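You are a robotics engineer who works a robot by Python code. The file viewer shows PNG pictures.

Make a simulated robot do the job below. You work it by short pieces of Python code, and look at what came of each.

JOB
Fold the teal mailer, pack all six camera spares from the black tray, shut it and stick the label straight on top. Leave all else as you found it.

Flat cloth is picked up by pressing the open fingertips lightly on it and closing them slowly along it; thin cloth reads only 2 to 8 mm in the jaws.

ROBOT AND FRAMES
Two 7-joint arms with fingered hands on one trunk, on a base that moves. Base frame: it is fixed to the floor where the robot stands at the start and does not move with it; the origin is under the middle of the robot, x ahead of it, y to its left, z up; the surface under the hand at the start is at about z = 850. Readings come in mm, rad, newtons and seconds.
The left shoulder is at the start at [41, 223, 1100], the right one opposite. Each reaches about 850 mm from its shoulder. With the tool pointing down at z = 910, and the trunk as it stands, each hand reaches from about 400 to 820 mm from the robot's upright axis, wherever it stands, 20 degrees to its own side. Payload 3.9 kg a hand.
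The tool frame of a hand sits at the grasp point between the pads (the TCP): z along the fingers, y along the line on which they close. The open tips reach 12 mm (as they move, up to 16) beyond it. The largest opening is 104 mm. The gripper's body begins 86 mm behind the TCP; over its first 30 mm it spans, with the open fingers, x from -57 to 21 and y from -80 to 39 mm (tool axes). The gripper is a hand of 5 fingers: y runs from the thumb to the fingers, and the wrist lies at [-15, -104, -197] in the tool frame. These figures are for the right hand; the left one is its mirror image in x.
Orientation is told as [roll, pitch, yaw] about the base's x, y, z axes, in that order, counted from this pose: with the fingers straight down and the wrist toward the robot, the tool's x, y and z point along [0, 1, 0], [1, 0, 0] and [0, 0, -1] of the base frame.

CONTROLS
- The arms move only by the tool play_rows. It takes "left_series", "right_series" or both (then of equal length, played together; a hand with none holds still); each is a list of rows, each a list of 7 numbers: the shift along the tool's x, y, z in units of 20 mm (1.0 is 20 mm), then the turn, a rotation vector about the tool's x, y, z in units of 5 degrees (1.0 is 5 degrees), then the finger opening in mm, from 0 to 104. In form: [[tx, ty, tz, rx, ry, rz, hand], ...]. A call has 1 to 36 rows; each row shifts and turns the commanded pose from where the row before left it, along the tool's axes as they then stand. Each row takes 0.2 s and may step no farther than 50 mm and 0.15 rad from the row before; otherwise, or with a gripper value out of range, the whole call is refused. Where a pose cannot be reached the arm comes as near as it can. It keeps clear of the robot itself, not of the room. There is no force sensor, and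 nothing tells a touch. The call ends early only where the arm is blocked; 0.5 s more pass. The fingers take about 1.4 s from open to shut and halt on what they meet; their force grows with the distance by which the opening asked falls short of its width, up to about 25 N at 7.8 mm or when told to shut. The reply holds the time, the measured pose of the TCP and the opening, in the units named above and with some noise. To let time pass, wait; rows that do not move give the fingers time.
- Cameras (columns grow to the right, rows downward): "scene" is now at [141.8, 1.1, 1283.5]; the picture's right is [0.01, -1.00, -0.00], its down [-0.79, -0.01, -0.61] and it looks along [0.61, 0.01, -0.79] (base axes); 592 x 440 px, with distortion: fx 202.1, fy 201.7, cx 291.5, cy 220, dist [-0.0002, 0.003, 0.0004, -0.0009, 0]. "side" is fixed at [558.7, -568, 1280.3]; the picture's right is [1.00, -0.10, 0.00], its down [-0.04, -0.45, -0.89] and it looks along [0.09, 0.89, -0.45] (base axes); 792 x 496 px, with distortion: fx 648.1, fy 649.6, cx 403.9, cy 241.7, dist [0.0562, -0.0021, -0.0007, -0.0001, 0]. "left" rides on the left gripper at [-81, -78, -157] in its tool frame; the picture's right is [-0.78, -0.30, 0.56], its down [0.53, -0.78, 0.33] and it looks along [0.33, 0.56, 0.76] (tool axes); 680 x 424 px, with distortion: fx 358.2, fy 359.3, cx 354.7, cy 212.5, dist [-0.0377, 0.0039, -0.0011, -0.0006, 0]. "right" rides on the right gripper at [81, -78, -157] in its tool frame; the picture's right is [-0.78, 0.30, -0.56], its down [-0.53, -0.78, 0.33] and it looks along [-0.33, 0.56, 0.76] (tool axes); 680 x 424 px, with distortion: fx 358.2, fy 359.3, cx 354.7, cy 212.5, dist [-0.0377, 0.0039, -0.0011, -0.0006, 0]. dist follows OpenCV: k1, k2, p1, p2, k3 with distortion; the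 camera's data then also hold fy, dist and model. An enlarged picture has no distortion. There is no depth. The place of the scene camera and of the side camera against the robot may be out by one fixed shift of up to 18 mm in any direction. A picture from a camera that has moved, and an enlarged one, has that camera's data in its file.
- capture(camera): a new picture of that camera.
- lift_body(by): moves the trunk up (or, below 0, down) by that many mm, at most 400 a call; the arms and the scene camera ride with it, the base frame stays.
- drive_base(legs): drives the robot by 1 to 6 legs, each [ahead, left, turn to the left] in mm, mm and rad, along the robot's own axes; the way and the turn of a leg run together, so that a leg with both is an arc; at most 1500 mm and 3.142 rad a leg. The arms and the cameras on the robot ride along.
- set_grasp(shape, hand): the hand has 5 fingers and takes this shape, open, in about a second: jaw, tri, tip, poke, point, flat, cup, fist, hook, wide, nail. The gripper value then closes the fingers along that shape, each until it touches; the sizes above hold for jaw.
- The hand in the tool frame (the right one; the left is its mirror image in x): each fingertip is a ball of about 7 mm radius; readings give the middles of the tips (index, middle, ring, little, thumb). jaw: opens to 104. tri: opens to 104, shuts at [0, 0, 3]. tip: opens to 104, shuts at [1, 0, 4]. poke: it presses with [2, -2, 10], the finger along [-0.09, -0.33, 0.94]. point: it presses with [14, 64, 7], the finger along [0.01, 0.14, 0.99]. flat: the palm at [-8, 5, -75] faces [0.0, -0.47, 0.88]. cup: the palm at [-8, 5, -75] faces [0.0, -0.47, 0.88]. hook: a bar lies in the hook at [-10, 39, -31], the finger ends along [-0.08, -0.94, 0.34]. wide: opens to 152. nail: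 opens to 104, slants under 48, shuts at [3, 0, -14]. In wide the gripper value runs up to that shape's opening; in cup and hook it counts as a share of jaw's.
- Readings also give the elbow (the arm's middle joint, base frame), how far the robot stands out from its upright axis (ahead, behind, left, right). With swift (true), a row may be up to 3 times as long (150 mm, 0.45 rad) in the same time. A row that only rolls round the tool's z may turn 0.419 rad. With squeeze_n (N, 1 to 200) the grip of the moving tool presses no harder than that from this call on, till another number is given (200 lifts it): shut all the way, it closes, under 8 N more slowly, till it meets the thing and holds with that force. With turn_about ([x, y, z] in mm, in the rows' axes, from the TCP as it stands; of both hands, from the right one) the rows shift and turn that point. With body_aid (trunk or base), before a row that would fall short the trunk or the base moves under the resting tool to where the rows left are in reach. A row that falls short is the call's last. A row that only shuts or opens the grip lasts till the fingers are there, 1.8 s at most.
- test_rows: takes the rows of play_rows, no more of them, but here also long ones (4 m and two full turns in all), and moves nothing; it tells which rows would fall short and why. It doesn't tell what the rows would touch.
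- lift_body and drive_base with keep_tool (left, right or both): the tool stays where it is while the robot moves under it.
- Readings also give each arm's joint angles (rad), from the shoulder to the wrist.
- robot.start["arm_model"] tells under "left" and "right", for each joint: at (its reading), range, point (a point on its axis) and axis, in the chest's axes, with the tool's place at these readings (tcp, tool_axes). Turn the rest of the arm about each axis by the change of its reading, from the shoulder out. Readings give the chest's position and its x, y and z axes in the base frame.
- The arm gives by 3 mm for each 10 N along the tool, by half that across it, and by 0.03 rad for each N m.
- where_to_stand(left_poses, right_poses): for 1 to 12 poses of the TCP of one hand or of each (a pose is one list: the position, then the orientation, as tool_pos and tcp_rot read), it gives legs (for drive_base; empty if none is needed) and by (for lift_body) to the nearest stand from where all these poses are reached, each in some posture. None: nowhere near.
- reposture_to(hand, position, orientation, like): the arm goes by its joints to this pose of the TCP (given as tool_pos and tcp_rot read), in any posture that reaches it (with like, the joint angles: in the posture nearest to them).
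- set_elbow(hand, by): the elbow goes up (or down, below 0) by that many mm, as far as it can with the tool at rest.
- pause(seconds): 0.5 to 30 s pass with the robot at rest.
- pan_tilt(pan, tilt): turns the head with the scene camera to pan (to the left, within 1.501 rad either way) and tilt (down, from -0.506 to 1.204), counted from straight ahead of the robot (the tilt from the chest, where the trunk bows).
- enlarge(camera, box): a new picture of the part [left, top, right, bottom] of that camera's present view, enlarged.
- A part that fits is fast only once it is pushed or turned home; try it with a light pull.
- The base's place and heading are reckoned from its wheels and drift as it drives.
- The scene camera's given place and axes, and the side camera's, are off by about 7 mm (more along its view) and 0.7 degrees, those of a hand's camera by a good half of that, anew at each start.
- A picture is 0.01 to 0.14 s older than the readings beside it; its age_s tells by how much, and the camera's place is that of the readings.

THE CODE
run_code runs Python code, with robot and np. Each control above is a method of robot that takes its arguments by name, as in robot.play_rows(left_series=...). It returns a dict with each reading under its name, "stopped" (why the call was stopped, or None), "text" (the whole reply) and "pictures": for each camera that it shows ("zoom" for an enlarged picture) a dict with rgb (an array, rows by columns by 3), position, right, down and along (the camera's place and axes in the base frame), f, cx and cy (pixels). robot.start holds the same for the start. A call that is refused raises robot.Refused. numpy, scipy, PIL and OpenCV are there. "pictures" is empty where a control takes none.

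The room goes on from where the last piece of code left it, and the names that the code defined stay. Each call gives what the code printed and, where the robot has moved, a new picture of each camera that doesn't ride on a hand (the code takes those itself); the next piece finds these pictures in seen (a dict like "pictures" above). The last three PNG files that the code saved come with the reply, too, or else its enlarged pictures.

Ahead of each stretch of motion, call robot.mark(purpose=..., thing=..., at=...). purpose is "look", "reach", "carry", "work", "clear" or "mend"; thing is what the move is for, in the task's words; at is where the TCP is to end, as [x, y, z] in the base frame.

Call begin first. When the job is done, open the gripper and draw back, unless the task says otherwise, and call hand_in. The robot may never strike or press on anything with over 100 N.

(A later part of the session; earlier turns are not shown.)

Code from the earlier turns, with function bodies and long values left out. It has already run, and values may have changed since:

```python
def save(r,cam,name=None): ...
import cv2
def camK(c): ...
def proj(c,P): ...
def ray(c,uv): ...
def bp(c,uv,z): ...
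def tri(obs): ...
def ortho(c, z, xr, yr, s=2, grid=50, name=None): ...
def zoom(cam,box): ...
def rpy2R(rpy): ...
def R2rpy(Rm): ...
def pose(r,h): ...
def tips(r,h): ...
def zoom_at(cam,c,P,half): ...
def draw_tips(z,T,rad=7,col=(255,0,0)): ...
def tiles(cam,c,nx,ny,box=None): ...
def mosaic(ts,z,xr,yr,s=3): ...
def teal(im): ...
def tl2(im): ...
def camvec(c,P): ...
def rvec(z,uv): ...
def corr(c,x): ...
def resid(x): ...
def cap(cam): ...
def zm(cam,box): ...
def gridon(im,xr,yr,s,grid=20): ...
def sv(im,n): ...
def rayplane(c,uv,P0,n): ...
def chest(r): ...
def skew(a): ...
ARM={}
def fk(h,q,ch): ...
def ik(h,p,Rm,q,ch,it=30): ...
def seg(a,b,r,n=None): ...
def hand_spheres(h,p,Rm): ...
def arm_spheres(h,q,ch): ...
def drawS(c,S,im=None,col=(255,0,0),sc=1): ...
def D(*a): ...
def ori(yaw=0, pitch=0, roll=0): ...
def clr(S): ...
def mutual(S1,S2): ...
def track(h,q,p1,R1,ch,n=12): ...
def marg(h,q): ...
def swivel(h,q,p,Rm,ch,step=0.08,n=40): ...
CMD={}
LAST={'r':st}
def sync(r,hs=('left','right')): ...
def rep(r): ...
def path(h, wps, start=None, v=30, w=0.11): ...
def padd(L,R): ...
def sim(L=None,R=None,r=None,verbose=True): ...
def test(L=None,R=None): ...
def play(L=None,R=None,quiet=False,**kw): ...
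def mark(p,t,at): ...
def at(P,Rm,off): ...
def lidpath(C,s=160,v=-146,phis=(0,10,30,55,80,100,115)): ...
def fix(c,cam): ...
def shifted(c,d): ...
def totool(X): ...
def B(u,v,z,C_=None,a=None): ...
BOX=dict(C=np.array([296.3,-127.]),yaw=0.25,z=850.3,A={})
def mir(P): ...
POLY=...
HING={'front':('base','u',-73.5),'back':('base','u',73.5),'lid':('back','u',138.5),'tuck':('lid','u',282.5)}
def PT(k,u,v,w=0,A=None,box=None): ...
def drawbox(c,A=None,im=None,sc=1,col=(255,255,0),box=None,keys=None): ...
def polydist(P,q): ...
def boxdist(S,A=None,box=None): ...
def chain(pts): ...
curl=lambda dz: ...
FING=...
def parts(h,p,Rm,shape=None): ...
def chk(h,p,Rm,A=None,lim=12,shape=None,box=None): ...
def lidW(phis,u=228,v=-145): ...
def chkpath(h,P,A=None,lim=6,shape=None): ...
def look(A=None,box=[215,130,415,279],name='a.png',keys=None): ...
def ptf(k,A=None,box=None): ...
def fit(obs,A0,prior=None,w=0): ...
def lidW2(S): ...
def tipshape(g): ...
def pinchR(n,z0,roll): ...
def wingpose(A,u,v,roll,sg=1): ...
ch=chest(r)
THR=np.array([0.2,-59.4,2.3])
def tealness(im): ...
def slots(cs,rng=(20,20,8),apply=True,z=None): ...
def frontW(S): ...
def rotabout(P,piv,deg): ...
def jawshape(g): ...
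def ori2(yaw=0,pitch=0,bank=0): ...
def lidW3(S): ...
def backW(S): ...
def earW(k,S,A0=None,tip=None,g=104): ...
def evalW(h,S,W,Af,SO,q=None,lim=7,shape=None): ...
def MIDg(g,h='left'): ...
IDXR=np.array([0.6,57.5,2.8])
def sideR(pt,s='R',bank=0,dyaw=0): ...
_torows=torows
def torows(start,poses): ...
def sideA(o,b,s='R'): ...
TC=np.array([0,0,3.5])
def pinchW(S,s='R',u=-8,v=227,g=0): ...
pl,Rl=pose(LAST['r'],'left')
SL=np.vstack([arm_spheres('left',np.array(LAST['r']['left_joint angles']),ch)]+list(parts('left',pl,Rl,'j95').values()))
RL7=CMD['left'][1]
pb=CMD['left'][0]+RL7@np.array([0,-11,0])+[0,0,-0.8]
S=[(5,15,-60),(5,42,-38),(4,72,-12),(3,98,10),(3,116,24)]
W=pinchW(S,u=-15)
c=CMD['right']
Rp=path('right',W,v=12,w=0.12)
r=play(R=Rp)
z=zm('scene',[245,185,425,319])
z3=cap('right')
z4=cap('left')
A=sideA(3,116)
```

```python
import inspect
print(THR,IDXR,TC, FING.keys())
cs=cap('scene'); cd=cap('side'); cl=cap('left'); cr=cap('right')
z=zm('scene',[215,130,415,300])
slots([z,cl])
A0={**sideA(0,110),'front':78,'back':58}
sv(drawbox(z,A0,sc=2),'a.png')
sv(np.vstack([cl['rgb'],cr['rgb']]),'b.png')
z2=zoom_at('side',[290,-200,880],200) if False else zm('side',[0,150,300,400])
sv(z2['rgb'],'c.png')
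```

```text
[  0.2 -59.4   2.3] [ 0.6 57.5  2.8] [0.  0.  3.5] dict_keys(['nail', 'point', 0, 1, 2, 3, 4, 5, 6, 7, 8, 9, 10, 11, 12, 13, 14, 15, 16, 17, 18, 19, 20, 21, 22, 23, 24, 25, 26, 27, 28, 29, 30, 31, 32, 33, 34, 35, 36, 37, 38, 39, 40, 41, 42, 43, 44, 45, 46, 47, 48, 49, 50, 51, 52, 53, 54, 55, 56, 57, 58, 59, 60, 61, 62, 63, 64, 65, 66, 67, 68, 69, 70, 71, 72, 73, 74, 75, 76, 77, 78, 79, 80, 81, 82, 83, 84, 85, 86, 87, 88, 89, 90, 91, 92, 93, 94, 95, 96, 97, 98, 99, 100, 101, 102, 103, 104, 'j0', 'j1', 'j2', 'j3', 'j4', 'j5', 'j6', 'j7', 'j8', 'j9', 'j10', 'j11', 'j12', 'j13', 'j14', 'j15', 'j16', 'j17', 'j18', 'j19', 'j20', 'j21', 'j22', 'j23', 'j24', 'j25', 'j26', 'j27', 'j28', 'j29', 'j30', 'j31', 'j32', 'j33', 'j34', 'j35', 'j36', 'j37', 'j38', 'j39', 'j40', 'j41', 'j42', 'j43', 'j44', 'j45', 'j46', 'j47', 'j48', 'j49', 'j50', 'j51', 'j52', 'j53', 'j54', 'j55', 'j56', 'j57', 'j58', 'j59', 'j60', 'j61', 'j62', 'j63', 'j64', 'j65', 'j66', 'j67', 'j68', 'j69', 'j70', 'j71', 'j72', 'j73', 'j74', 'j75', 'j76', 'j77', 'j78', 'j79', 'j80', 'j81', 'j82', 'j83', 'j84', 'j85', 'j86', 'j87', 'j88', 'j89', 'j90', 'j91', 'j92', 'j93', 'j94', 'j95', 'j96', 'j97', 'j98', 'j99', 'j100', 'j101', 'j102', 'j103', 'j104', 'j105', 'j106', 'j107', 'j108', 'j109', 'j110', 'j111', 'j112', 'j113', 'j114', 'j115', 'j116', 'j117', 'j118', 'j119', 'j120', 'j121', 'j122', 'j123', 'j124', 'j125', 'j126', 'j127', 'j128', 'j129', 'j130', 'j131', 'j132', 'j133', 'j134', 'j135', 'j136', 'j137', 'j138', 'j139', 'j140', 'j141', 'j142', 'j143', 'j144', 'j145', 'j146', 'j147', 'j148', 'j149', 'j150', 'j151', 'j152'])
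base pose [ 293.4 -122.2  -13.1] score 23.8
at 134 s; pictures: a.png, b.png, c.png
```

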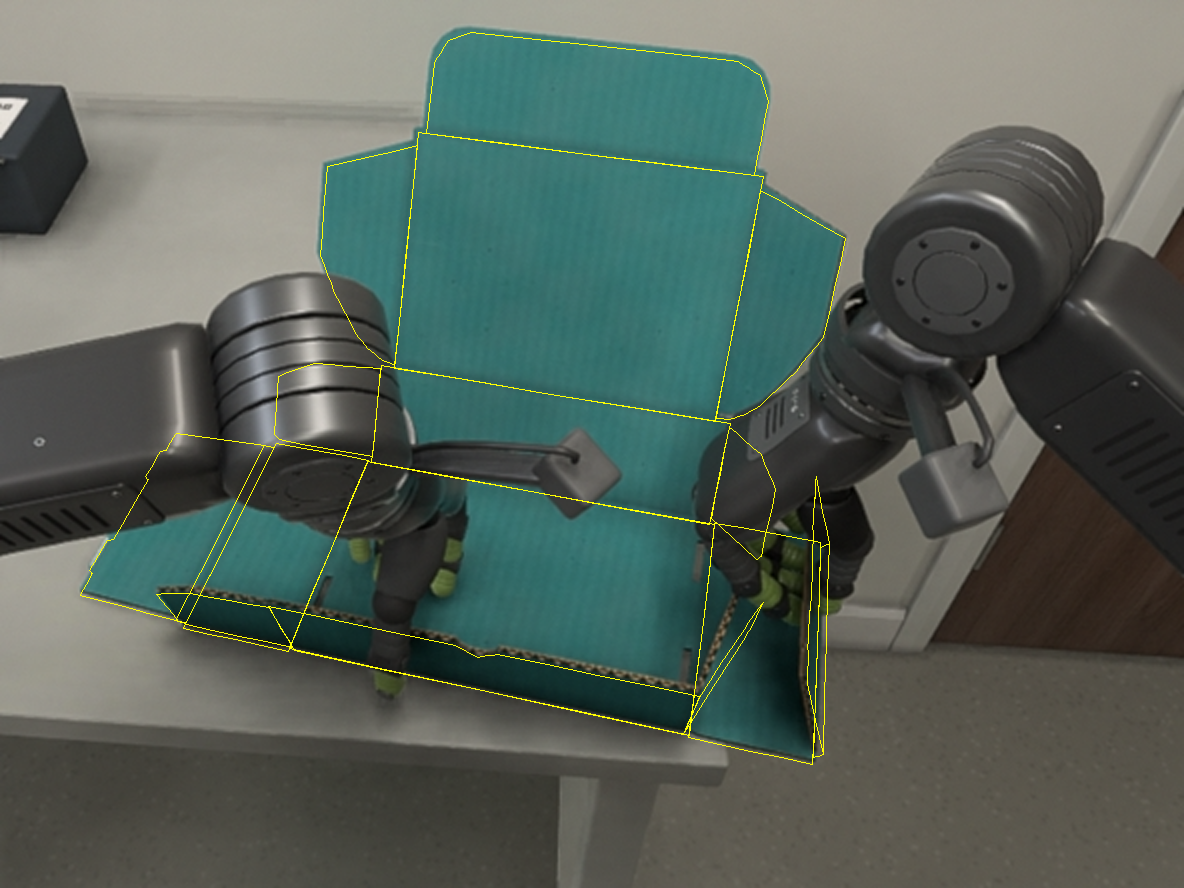

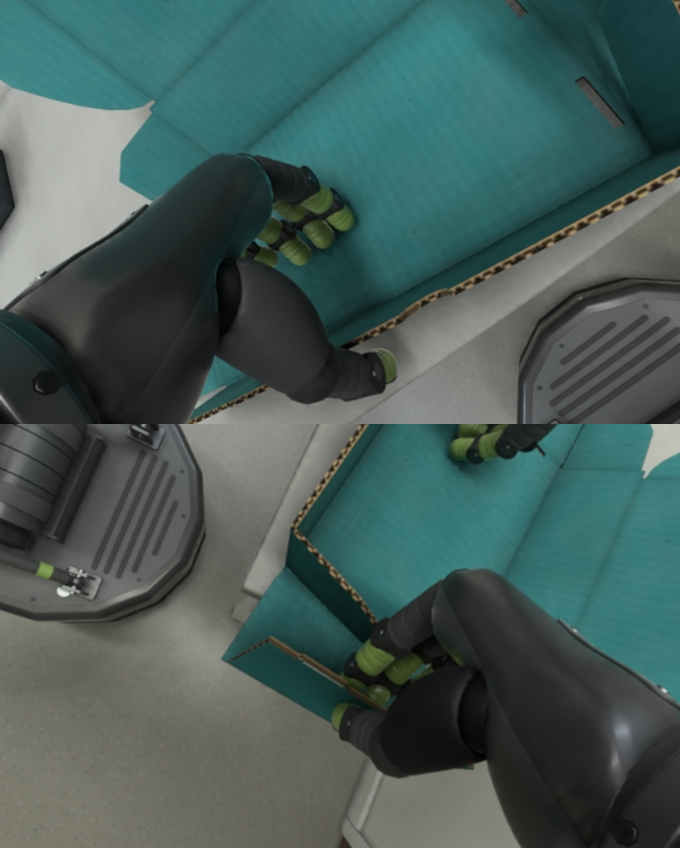

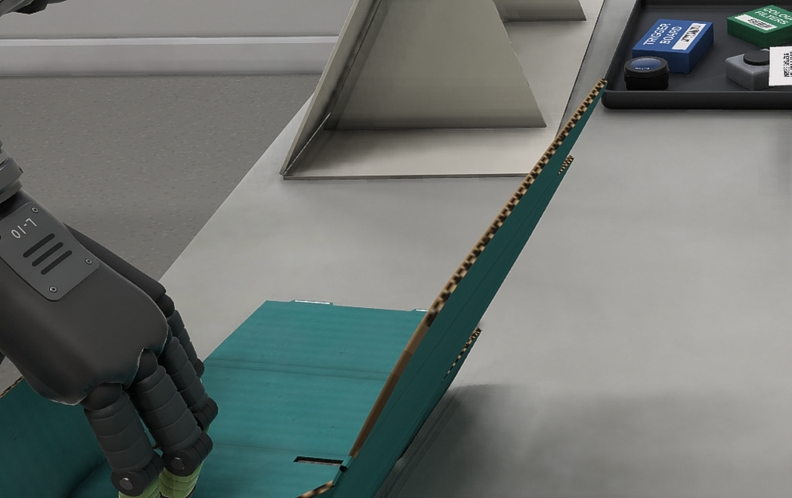

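```python
sv(cd['rgb'],'c.png')
zr=zm('right',[190,60,470,330])
print(zr['rgb'].shape)
sv(drawbox(zr,A0,sc=2),'a.png')
sv(cv2.resize(zr['rgb'],None,fx=2,fy=2,interpolation=cv2.INTER_CUBIC),'b.png')
print(POLY['iR'],POLY['oR'],POLY['sR'],POLY['eFR'],POLY['eBR'],HING)
```

```text
(423, 680, 3)
[(-71, -184.3), (71, -184.3), (68, -247), (52, -247), (50, -250), (27, -250), (25, -247), (-25, -247), (-27, -250), (-50, -250), (-52, -247), (-68, -247)] [(-75, -113.3), (75, -113.3), (75, -177.7), (-75, -177.7)] [(-71, -177.7), (71, -177.7), (71, -184.3), (-71, -184.3)] [(-77.5, -110.3), (-77.5, -175), (-81, -179), (-120.5, -179), (-133, -155), (-136.5, -110.3)] [(77.5, -110.3), (77.5, -175), (81, -179), (120.5, -179), (133, -155), (136.5, -110.3)] {'front': ('base', 'u', -73.5), 'back': ('base', 'u', 73.5), 'lid': ('back', 'u', 138.5), 'tuck': ('lid', 'u', 282.5), 'eBL': ('back', 'v', 110.3), 'eFL': ('front', 'v', 110.3), 'oL': ('base', 'v', 113.3), 'sL': ('oL', 'v', 177.7), 'iL': ('sL', 'v', 184.3), 'wL': ('lid', 'v', 101.3), 'eBR': ('back', 'v', -110.3), 'eFR': ('front', 'v', -110.3), 'oR': ('base', 'v', -113.3), 'sR': ('oR', 'v', -177.7), 'iR': ('sR', 'v', -184.3), 'wR': ('lid', 'v', -101.3)}
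at 134 s; pictures: c.png, a.png, b.png
```

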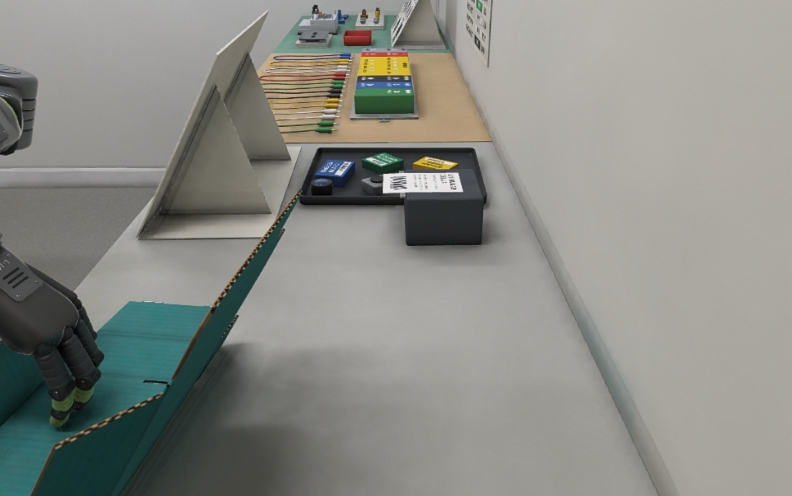

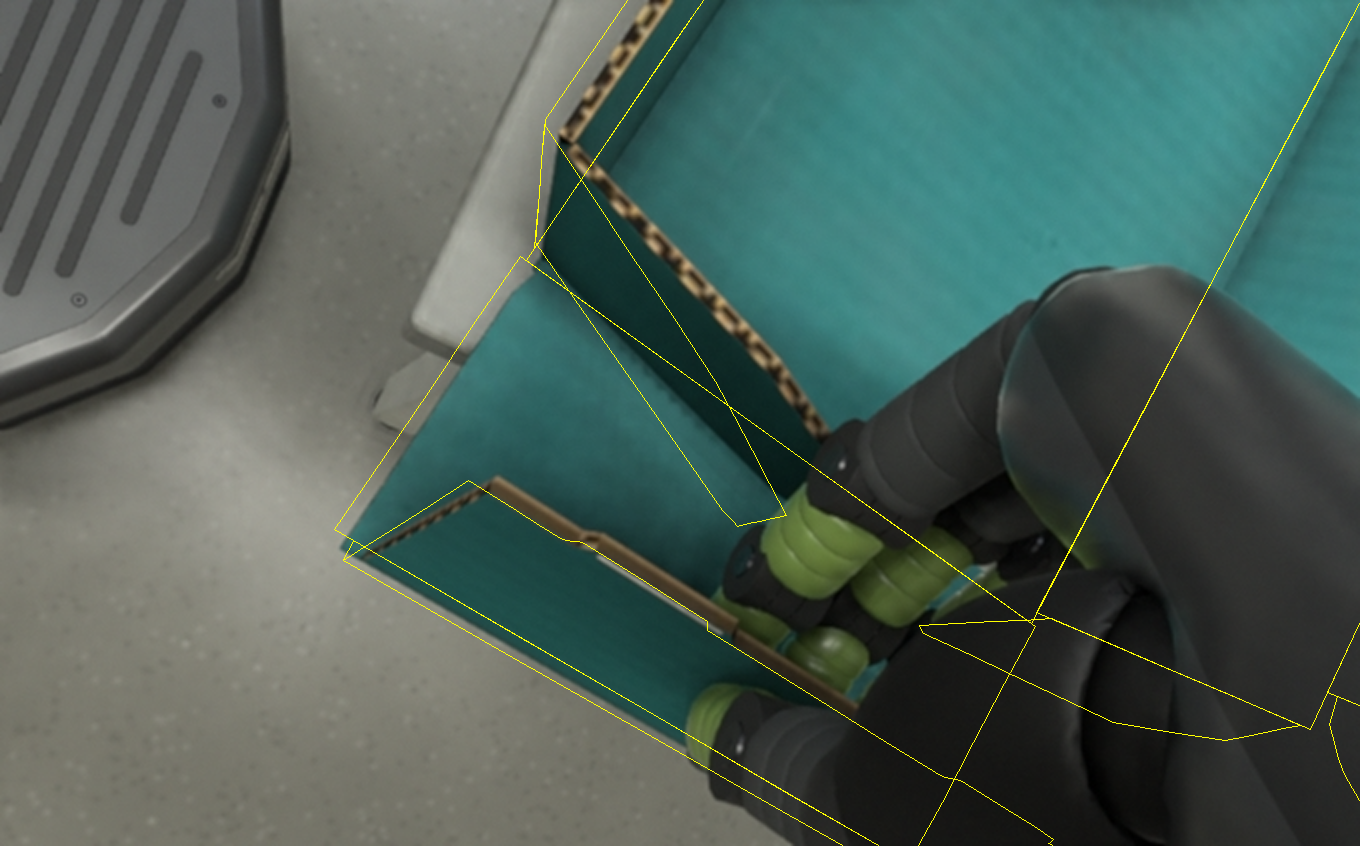

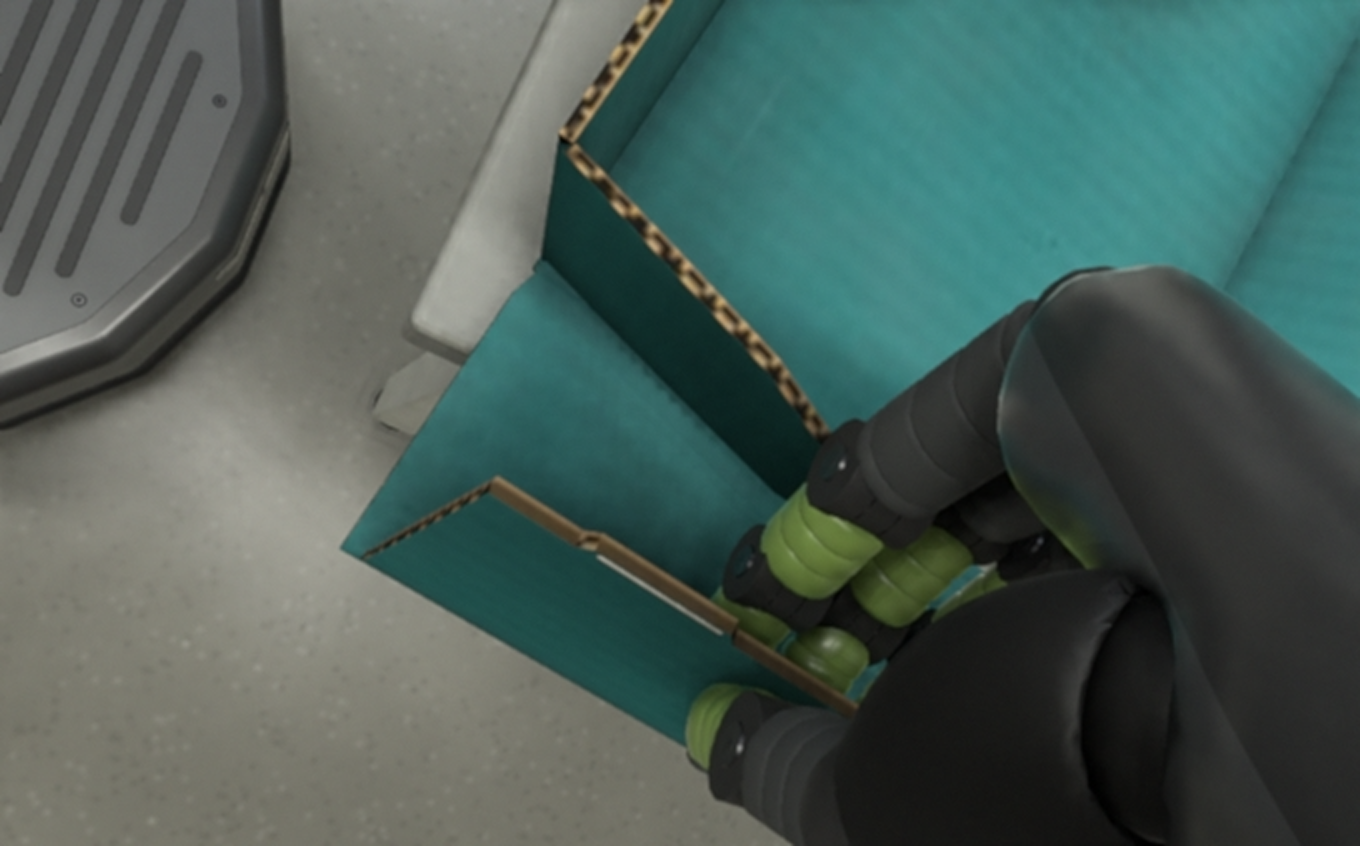

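```python
def tobox(P,box=None):
    Rm,t=ptf('base',None,box); return (np.atleast_2d(P)-t)@Rm
def BP(u,v,h,box=None): return PT('base',u,v,h,None,box)
def sideview(h,p,Rm,A,shape,ax=(1,2),sg=-1,rng=((20,330),(-60,200)),sc=1.6,title='',keys=None,extra=None):
    W=int((rng[0][1]-rng[0][0])*sc);H=int((rng[1][1]-rng[1][0])*sc); im=np.full((H,W,3),255,np.uint8)
    f=lambda q:(int((q[ax[0]]*sg-rng[0][0])*sc),int(H-(q[ax[1]]-rng[1][0])*sc))
    cols={'thumb':(255,0,0),'index':(0,160,0),'middle':(0,0,255),'ring':(200,0,200),'little':(0,180,180),'body':(150,150,150)}
    for hh,pp,RR,sh in [(h,p,Rm,shape)]+(extra or []):
        for i,(k,S) in enumerate(parts(hh,pp,RR,sh).items()):
            Q=tobox(S[:,:3]); col=cols.get(k,list(cols.values())[i%6])
            for q,r_ in zip(Q,S[:,3]): cv2.circle(im,f(q),int(r_*sc),col,1)
    for k,P in POLY.items():
        if keys and k not in keys: continue
        Rr,t=ptf(k,A); Q=tobox(np.c_[np.array(P,float),np.zeros(len(P))]@Rr.T+t)
        for a,b in zip(Q,np.roll(Q,-1,0)): cv2.line(im,f(a),f(b),(0,0,0) if k[0] in 'osi' or k=='base' else (230,160,0),2 if k[0] in 'osi' else 1)
    cv2.putText(im,title,(4,14),0,0.45,(0,0,0),1); return im
def grid(ims,n=3):
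    ims=ims+[np.full_like(ims[0],255)]*(-len(ims)%n); return np.vstack([np.hstack(ims[i:i+n]) for i in range(0,len(ims),n)])
print({k:v.round(1) for k,v in FING['j104'].items()})
def THg(g): return FING['j%d'%g]['thumb'][-1,:3] if 'thumb' in FING['j%d'%g] else None
print(tobox(tips(LAST['r'],'right')).round(1), tobox(tips(LAST['r'],'left')).round(1))
```

```text
{'index': array([[  6. ,  22. , -80. ,  10. ],
       [  6. ,  25. , -76. ,   9.9],
       [  6. ,  28. , -72. ,   9.8],
       [  6. ,  31. , -68. ,   9.7],
       [  6. ,  34. , -64. ,   9.6],
       [  6. ,  37. , -60. ,   9.5],
       [  6. ,  40. , -56. ,   9.4],
       [  6. ,  43. , -52. ,   9.3],
       [  6. ,  46. , -48. ,   9.2],
       [  6. ,  49. , -44. ,   9.1],
       [  6. ,  52. , -40. ,   9. ],
       [  6. ,  52. , -40. ,   9. ],
       [  6. ,  53. , -35. ,   8.8],
       [  6. ,  54. , -30. ,   8.6],
       [  6. ,  55. , -25. ,   8.4],
       [  6. ,  56. , -20. ,   8.2],
       [  6. ,  57. , -15. ,   8. ],
       [  6. ,  57. , -15. ,   8. ],
       [  6. ,  57.5,  -9. ,   7.7],
       [  6. ,  58. ,  -3. ,   7.3],
       [  6. ,  58.5,   3. ,   7. ]]), 'mid': array([[-12. ,  24. , -82. ,  10. ],
       [-11.9,  27.8, -78.2,   9.9],
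       [-11.8,  31.6, -74.4,   9.8],
       [-11.7,  35.4, -70.6,   9.7],
       [-11.6,  39.2, -66.8,   9.6],
       [-11.5,  43. , -63. ,   9.5],
       [-11.4,  46.8, -59.2,   9.4],
       [-11.3,  50.6, -55.4,   9.3],
       [-11.2,  54.4, -51.6,   9.2],
       [-11.1,  58.2, -47.8,   9.1],
       [-11. ,  62. , -44. ,   9. ],
       [-11. ,  62. , -44. ,   9. ],
       [-11. ,  62.2, -38.4,   8.8],
       [-11. ,  62.4, -32.8,   8.6],
       [-11. ,  62.6, -27.2,   8.4],
       [-11. ,  62.8, -21.6,   8.2],
       [-11. ,  63. , -16. ,   8. ],
       [-11. ,  63. , -16. ,   8. ],
       [-11.1,  62. , -11. ,   7.8],
       [-11.2,  61. ,  -6. ,   7.5],
       [-11.4,  60. ,  -1. ,   7.2],
       [-11.5,  59. ,   4. ,   7. ]]), 'ring': array([[-29. ,  18. , -80. ,  10. ],
       [-28.9,  21.7, -76.4,   9.9],
       [-28.8,  25.4, -72.8,   9.8],
       [-28.7,  29.1, -69.2,   9.7],
       [-28.6,  32.8, -65.6,   9.6],
       [-28.5,  36.5, -62. ,   9.5],
       [-28.4,  40.2, -58.4,   9.4],
       [-28.3,  43.9, -54.8,   9.3],
       [-28.2,  47.6, -51.2,   9.2],
       [-28.1,  51.3, -47.6,   9.1],
       [-28. ,  55. , -44. ,   9. ],
       [-28. ,  55. , -44. ,   9. ],
       [-28. ,  56. , -39. ,   8.8],
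       [-28. ,  57. , -34. ,   8.6],
       [-28. ,  58. , -29. ,   8.4],
       [-28. ,  59. , -24. ,   8.2],
       [-28. ,  60. , -19. ,   8. ],
       [-28. ,  60. , -19. ,   8. ],
       [-28. ,  60. , -12.7,   7.7],
       [-28. ,  60. ,  -6.3,   7.3],
       [-28. ,  60. ,   0. ,   7. ]]), 'little': array([[-45. ,   8. , -80. ,  10. ],
       [-44.9,  11.8, -76.2,   9.9],
       [-44.8,  15.5, -72.5,   9.8],
       [-44.6,  19.2, -68.8,   9.6],
       [-44.5,  23. , -65. ,   9.5],
       [-44.4,  26.8, -61.2,   9.4],
       [-44.2,  30.5, -57.5,   9.2],
       [-44.1,  34.2, -53.8,   9.1],
       [-44. ,  38. , -50. ,   9. ],
       [-44. ,  38. , -50. ,   9. ],
       [-43.7,  41.3, -44.3,   8.7],
       [-43.3,  44.7, -38.7,   8.3],
       [-43. ,  48. , -33. ,   8. ],
       [-43. ,  48. , -33. ,   8. ],
       [-43. ,  51. , -28.3,   7.7],
       [-43. ,  54. , -23.7,   7.3],
       [-43. ,  57. , -19. ,   7. ]]), 'thumb': array([[  0. , -48. , -95. ,  18. ],
       [  0. , -48.8, -90. ,  17.3],
       [  0. , -49.6, -85. ,  16.7],
       [  0. , -50.3, -80. ,  16. ],
       [  0. , -51.1, -75. ,  15.3],
       [  0. , -51.9, -70. ,  14.7],
       [  0. , -52.7, -65. ,  14. ],
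       [  0. , -53.4, -60. ,  13.3],
       [  0. , -54.2, -55. ,  12.7],
       [  0. , -55. , -50. ,  12. ],
       [  0. , -55. , -50. ,  12. ],
       [  0. , -55.4, -44.4,  11.5],
       [  0. , -55.8, -38.8,  11. ],
       [  0. , -56.2, -33.2,  10.5],
       [  0. , -56.6, -27.6,  10. ],
       [  0. , -57. , -22. ,   9.5],
       [  0. , -57. , -22. ,   9.5],
       [  0. , -57.6, -15.9,   9.1],
       [  0. , -58.3,  -9.8,   8.8],
       [  0. , -59. ,  -3.7,   8.4],
       [  0. , -59.6,   2.4,   8. ]])}
[[ -14.1 -158.    44.8]
 [   2.3 -157.4   44.1]
 [  17.8 -156.7   48.7]
 [  33.8 -153.1   59.8]
 [  -9.4 -169.1   51.6]] [[-17.2  38.6  10.3]
 [-20.1  54.7  11. ]
 [-23.5  71.3  15.8]
 [-18.5  86.3  27.5]
 [-99.4  43.5  34.6]]
at 134 s; pictures: none, as the robot has not moved
```

```python
def gk(g): return 'j%d'%int(round(g))
def THg(g): return FING[gk(g)]['thumb'][-1,:3]
def thW(S,s='R',u=-9):
    sg=1 if s=='L' else -1
    return [(at(BP(u,sg*ss,hh),sideR(pt,s),THg(g)),sideR(pt,s),g) for ss,hh,pt,g,*_ in S]
def onwall(th,r=50,w=9.5):
    a=np.radians(th); return (113.3+r*np.cos(a)+w*np.sin(a), r*np.sin(a)-w*np.cos(a))
def SA(o,c2,c3,s='R'): return {'o'+s:o,'s'+s:c2,'i'+s:c3}
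AB={'front':78,'back':62}
S=[(169,52,24,0,SA(0,20,90)),(200,44,-8,18,SA(0,15,65)),(216,26,-38,45,SA(0,10,45)),(205,2,-58,75,SA(0,10,42)),(178,-14,-68,90,SA(0,10,42)),
   (*onwall(15),-66,92,SA(15,10,42)),(*onwall(40),-62,92,SA(40,10,42)),(*onwall(65),-58,88,{**SA(65,10,42),'eBR':75}),(*onwall(89),-55,75,{**SA(89,10,42),'eBR':92,'eFR':90})]
W=thW(S)
r=LAST['r']; SOL=np.vstack([arm_spheres('left',np.array(r['left_joint angles']),chest(r))]+list(parts('left',*pose(r,'left'),'j68').values()))
evalW('right',S,W,lambda s:{**AB,**s[4]},SOL,shape=gk)
sv(grid([sideview('right',p,Rm,{**AB,**s[4]},gk(g),keys=['base','oR','sR','iR','eBR','eFR','wR'],sc=1.3,title=str(np.round(s[:4]))) for s,(p,Rm,g) in zip(S,W)]),'a.png')
print([ (ARM['right']['rng']).round(2).tolist()])
```

```text
169 [ 0.9   0.6  -0.76  1.84  1.17 -1.81 -0.42] 0 ['index[14/19]-eFR -3', 'index[19/19]-iR 4', 'mid[20/20]-iR 4', 'ring[16/18]-eBR 4', 'ring[18/18]-iR 5', 'little[13/15]-eBR -5', 'thumb[23/23]-iR -6'] 82 529
200 [ 0.52  0.81 -0.37  1.88  1.53 -1.39 -0.76] 0 ['thumb[21/21]-iR -1'] 139 594
216 [ 0.22  0.72 -0.07  1.7   1.96 -1.29 -1.24] 0 ['thumb[20/20]-iR 2'] 165 644
205 [ 0.17  0.54  0.02  1.51  2.18 -1.38 -1.49] 0 ['thumb[20/20]-iR 7'] 162 655
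178 [ 0.19  0.43  0.02  1.4   2.25 -1.44 -1.6 ] 0 ['thumb[19/20]-oR 3', 'thumb[18/20]-sR 2', 'thumb[18/20]-iR 2', 'body[24/41]-iR 2'] 148 640
164.05507224292737 [ 0.19  0.43  0.    1.49  2.22 -1.36 -1.53] 0 ['little[0/16]-iR 4', 'thumb[17/20]-oR -3', 'thumb[15/20]-sR -4', 'thumb[15/20]-iR -4', 'body[24/41]-iR -3'] 125 623
157.70870444797103 [ 0.21  0.47 -0.02  1.59  2.16 -1.29 -1.43] 0 ['little[7/16]-iR 5', 'thumb[20/20]-oR 0', 'thumb[18/20]-sR 2', 'thumb[17/20]-iR 4'] 107 611
143.04083706388315 [ 0.24  0.5  -0.07  1.67  2.09 -1.22 -1.33] 0 ['little[15/16]-iR 7', 'thumb[20/20]-eFR 1', 'thumb[20/20]-oR 0', 'thumb[19/20]-sR 6'] 92 591
123.67117342584989 [ 0.27  0.5  -0.12  1.71  2.02 -1.17 -1.27] 0 ['index[18/18]-iR 6', 'mid[20/20]-iR 5', 'thumb[20/20]-eFR 5', 'thumb[20/20]-oR 0'] 85 570
[[[-1.15, 2.97], [-0.4, 2.57], [-2.57, 2.57], [0.03, 2.51], [-2.86, 2.86], [-2.01, 2.01], [-3.0, 3.0]]]
at 134 s; pictures: a.png
```

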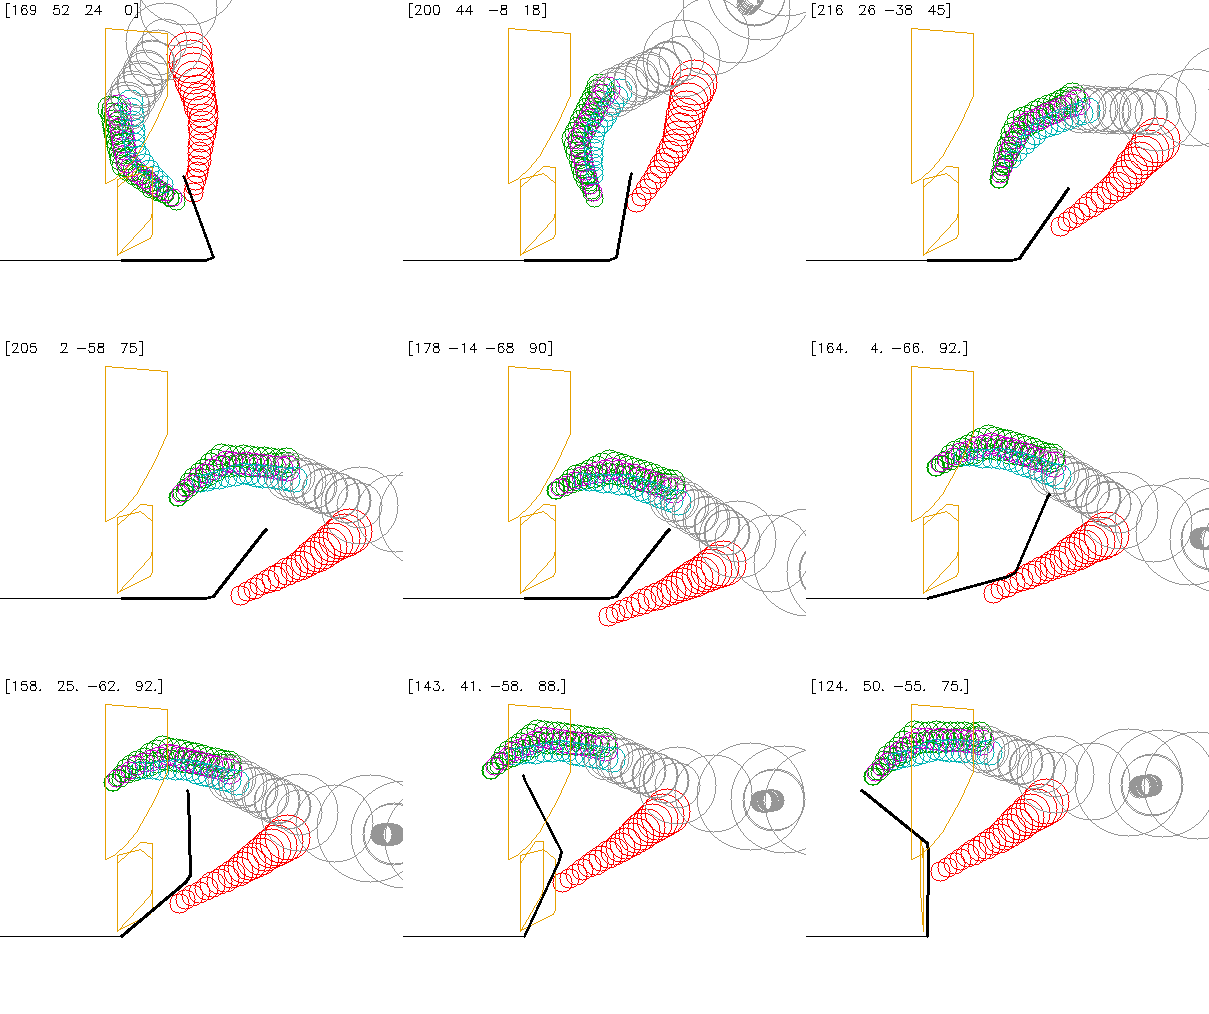

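```python
S=[(202,45,-8,18),(219,27,-38,55),(207,0,-57,95)]
W=thW(S)
Rr=path('right',W,v=22,w=0.12)
print(len(Rr)); sim(R=Rr)
mark('reach','right outer side wall of the mailer',W[-1][0])
r=play(R=Rr,squeeze_n=200)
z=zm('scene',[215,130,415,300]); cl=cap('left'); cr=cap('right')
slots([z,cl])
A0={**SA(0,10,42),**AB}
sv(drawbox(z,A0,sc=2),'a.png'); sv(drawbox(cr,A0,sc=2),'b.png')
```

```text
12
sim rows 12 card,wall,table,jointmargin,err {'left': [163.0, 524.0, 80.0, 0.48, 0.0], 'right': [539.0, 488.0, 101.0, 0.26, 0.0]} mutual 102
t 137.6 stopped None
  left [246.7 -66.6 876.3] err [ 2.8 -0.8  4.3] [-0.4 -1.2  0.3] g 67.8 q [1.24, 0.47, -1.4, 1.91, 0.92, -1.53, 1.16] clr (164, 524, 81)
  right [ 244.2 -294.8  898.2] err [ 0.2 -0.3 -0.2] [ 0.2 -0.1  0. ] g 97.0 q [0.17, 0.6, -0.04, 1.54, 2.22, -1.32, -1.5] clr (652, 520, 999)
base pose [ 293.5 -122.2  -13.1] score 25.0
at 138 s; pictures: scene, side, a.png, b.png
```

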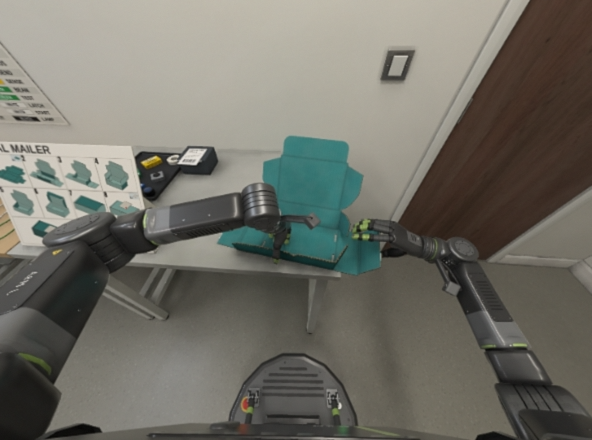

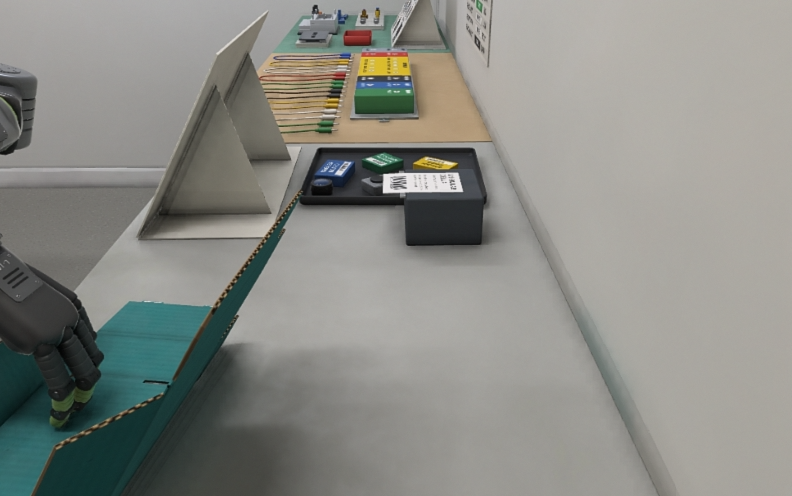

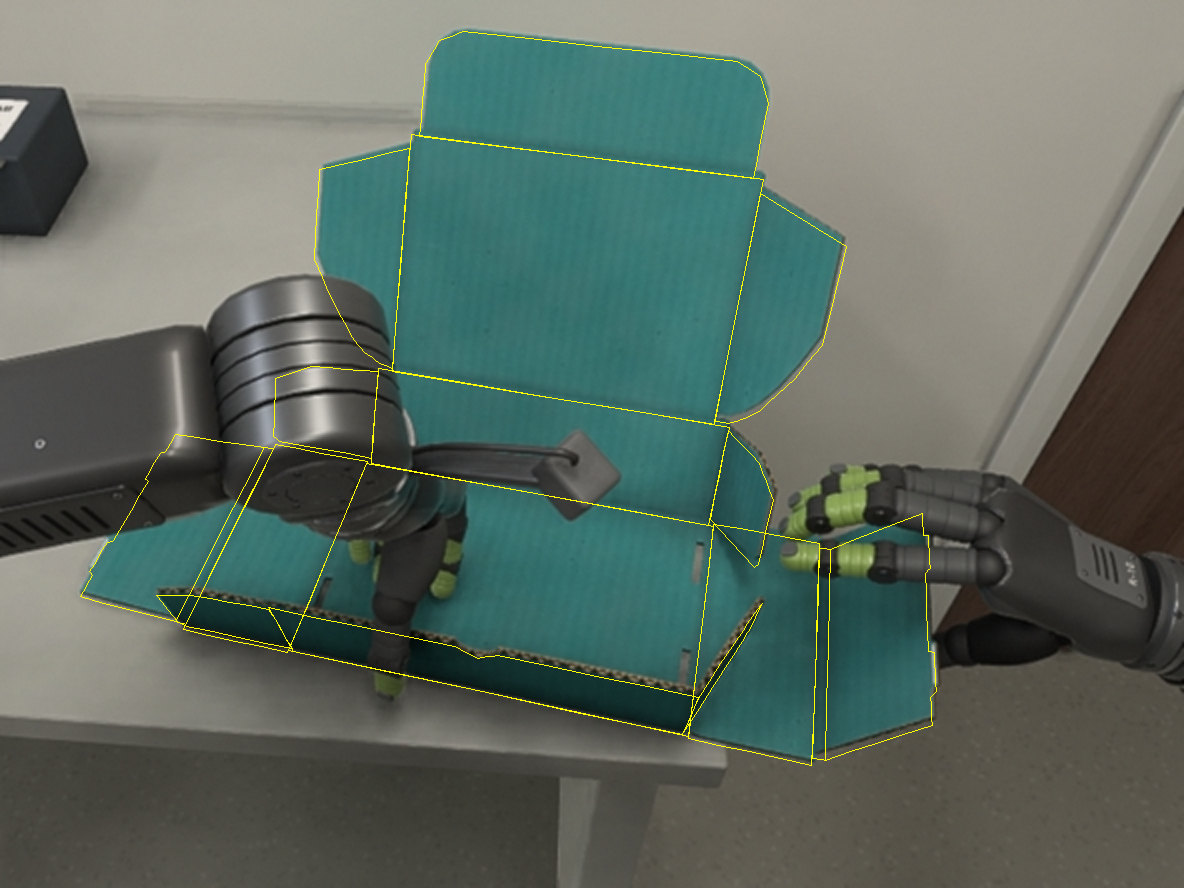

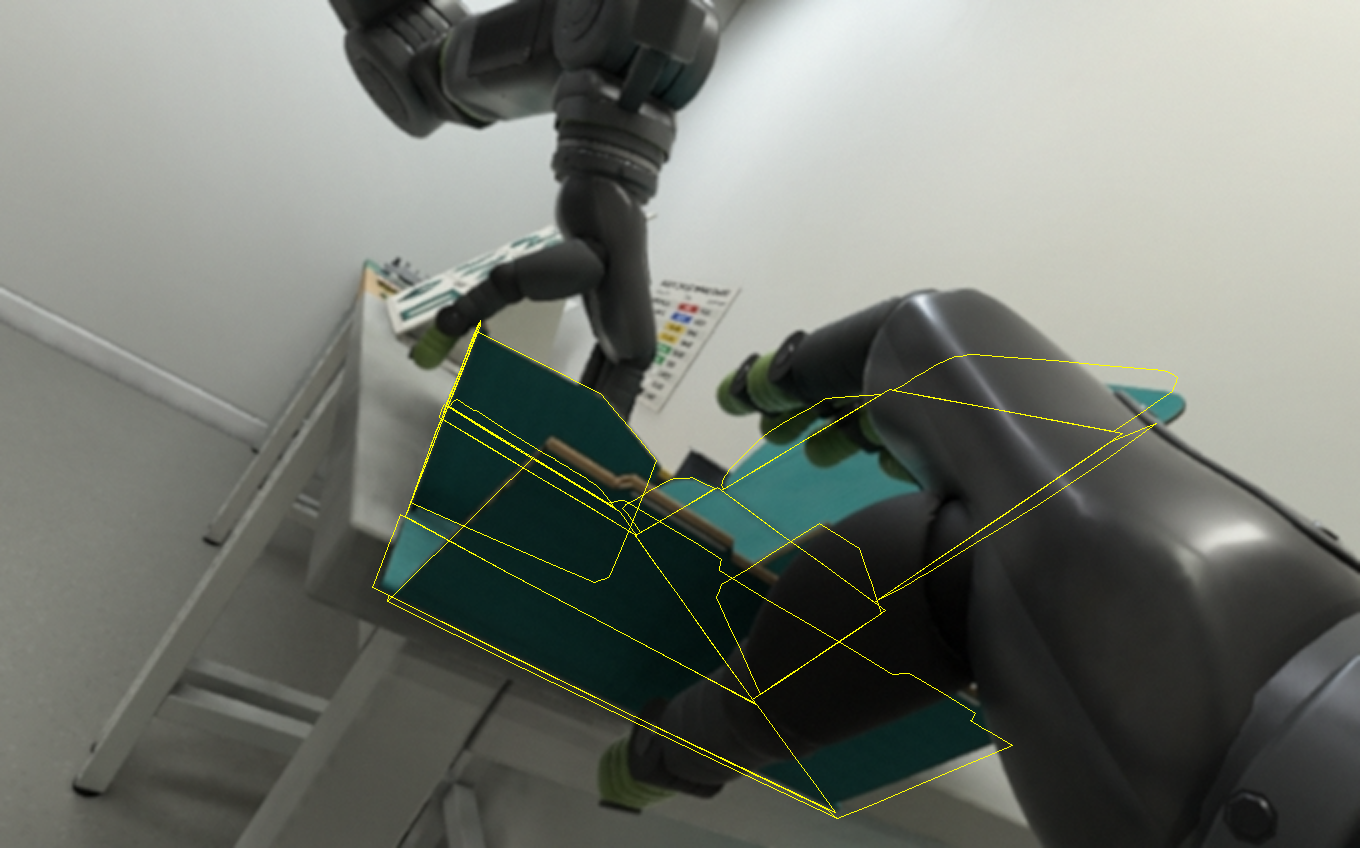

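```python
S=[(182,-13,-63,104),(*onwall(8,56,11),-62,104),(*onwall(35,55),-60,104),(*onwall(62,52),-56,100),(*onwall(86,48),-52,88)]
W=thW(S)
Rr=path('right',W,v=14,w=0.12)
print(len(Rr)); sim(R=Rr)
mark('work','fold up the right outer side wall of the mailer',W[-1][0])
r=play(R=Rr)
z=zm('scene',[215,130,415,300]); cl=cap('left'); cr=cap('right')
slots([z,cl])
A0={**SA(86,10,45),**AB,'eBR':88,'eFR':88}
sv(drawbox(z,A0,sc=2),'a.png'); sv(drawbox(cr,A0,sc=2),'b.png'); sv(drawbox(cl,A0,sc=2),'c.png')
```

```text
8
sim rows 8 card,wall,table,jointmargin,err {'left': [164.0, 524.0, 81.0, 0.48, 0.0], 'right': [564.0, 504.0, 131.0, 0.61, 0.0]} mutual 109
t 139.7 stopped None
  left [246.6 -66.7 876.3] err [ 2.7 -0.9  4.3] [-0.4 -1.2  0.3] g 68.0 q [1.24, 0.47, -1.4, 1.91, 0.92, -1.53, 1.16] clr (164, 524, 80)
  right [ 263.5 -215.   941.8] err [ 0.5 -1.1  1.5] [-0.4  0.1 -0.2] g 91.0 q [0.3, 0.59, -0.22, 1.74, 2.03, -1.09, -1.24] clr (565, 506, 133)
base pose [ 294.  -122.4  -13.6] score 15.6
at 140 s; pictures: scene, side, a.png, b.png, c.png
```

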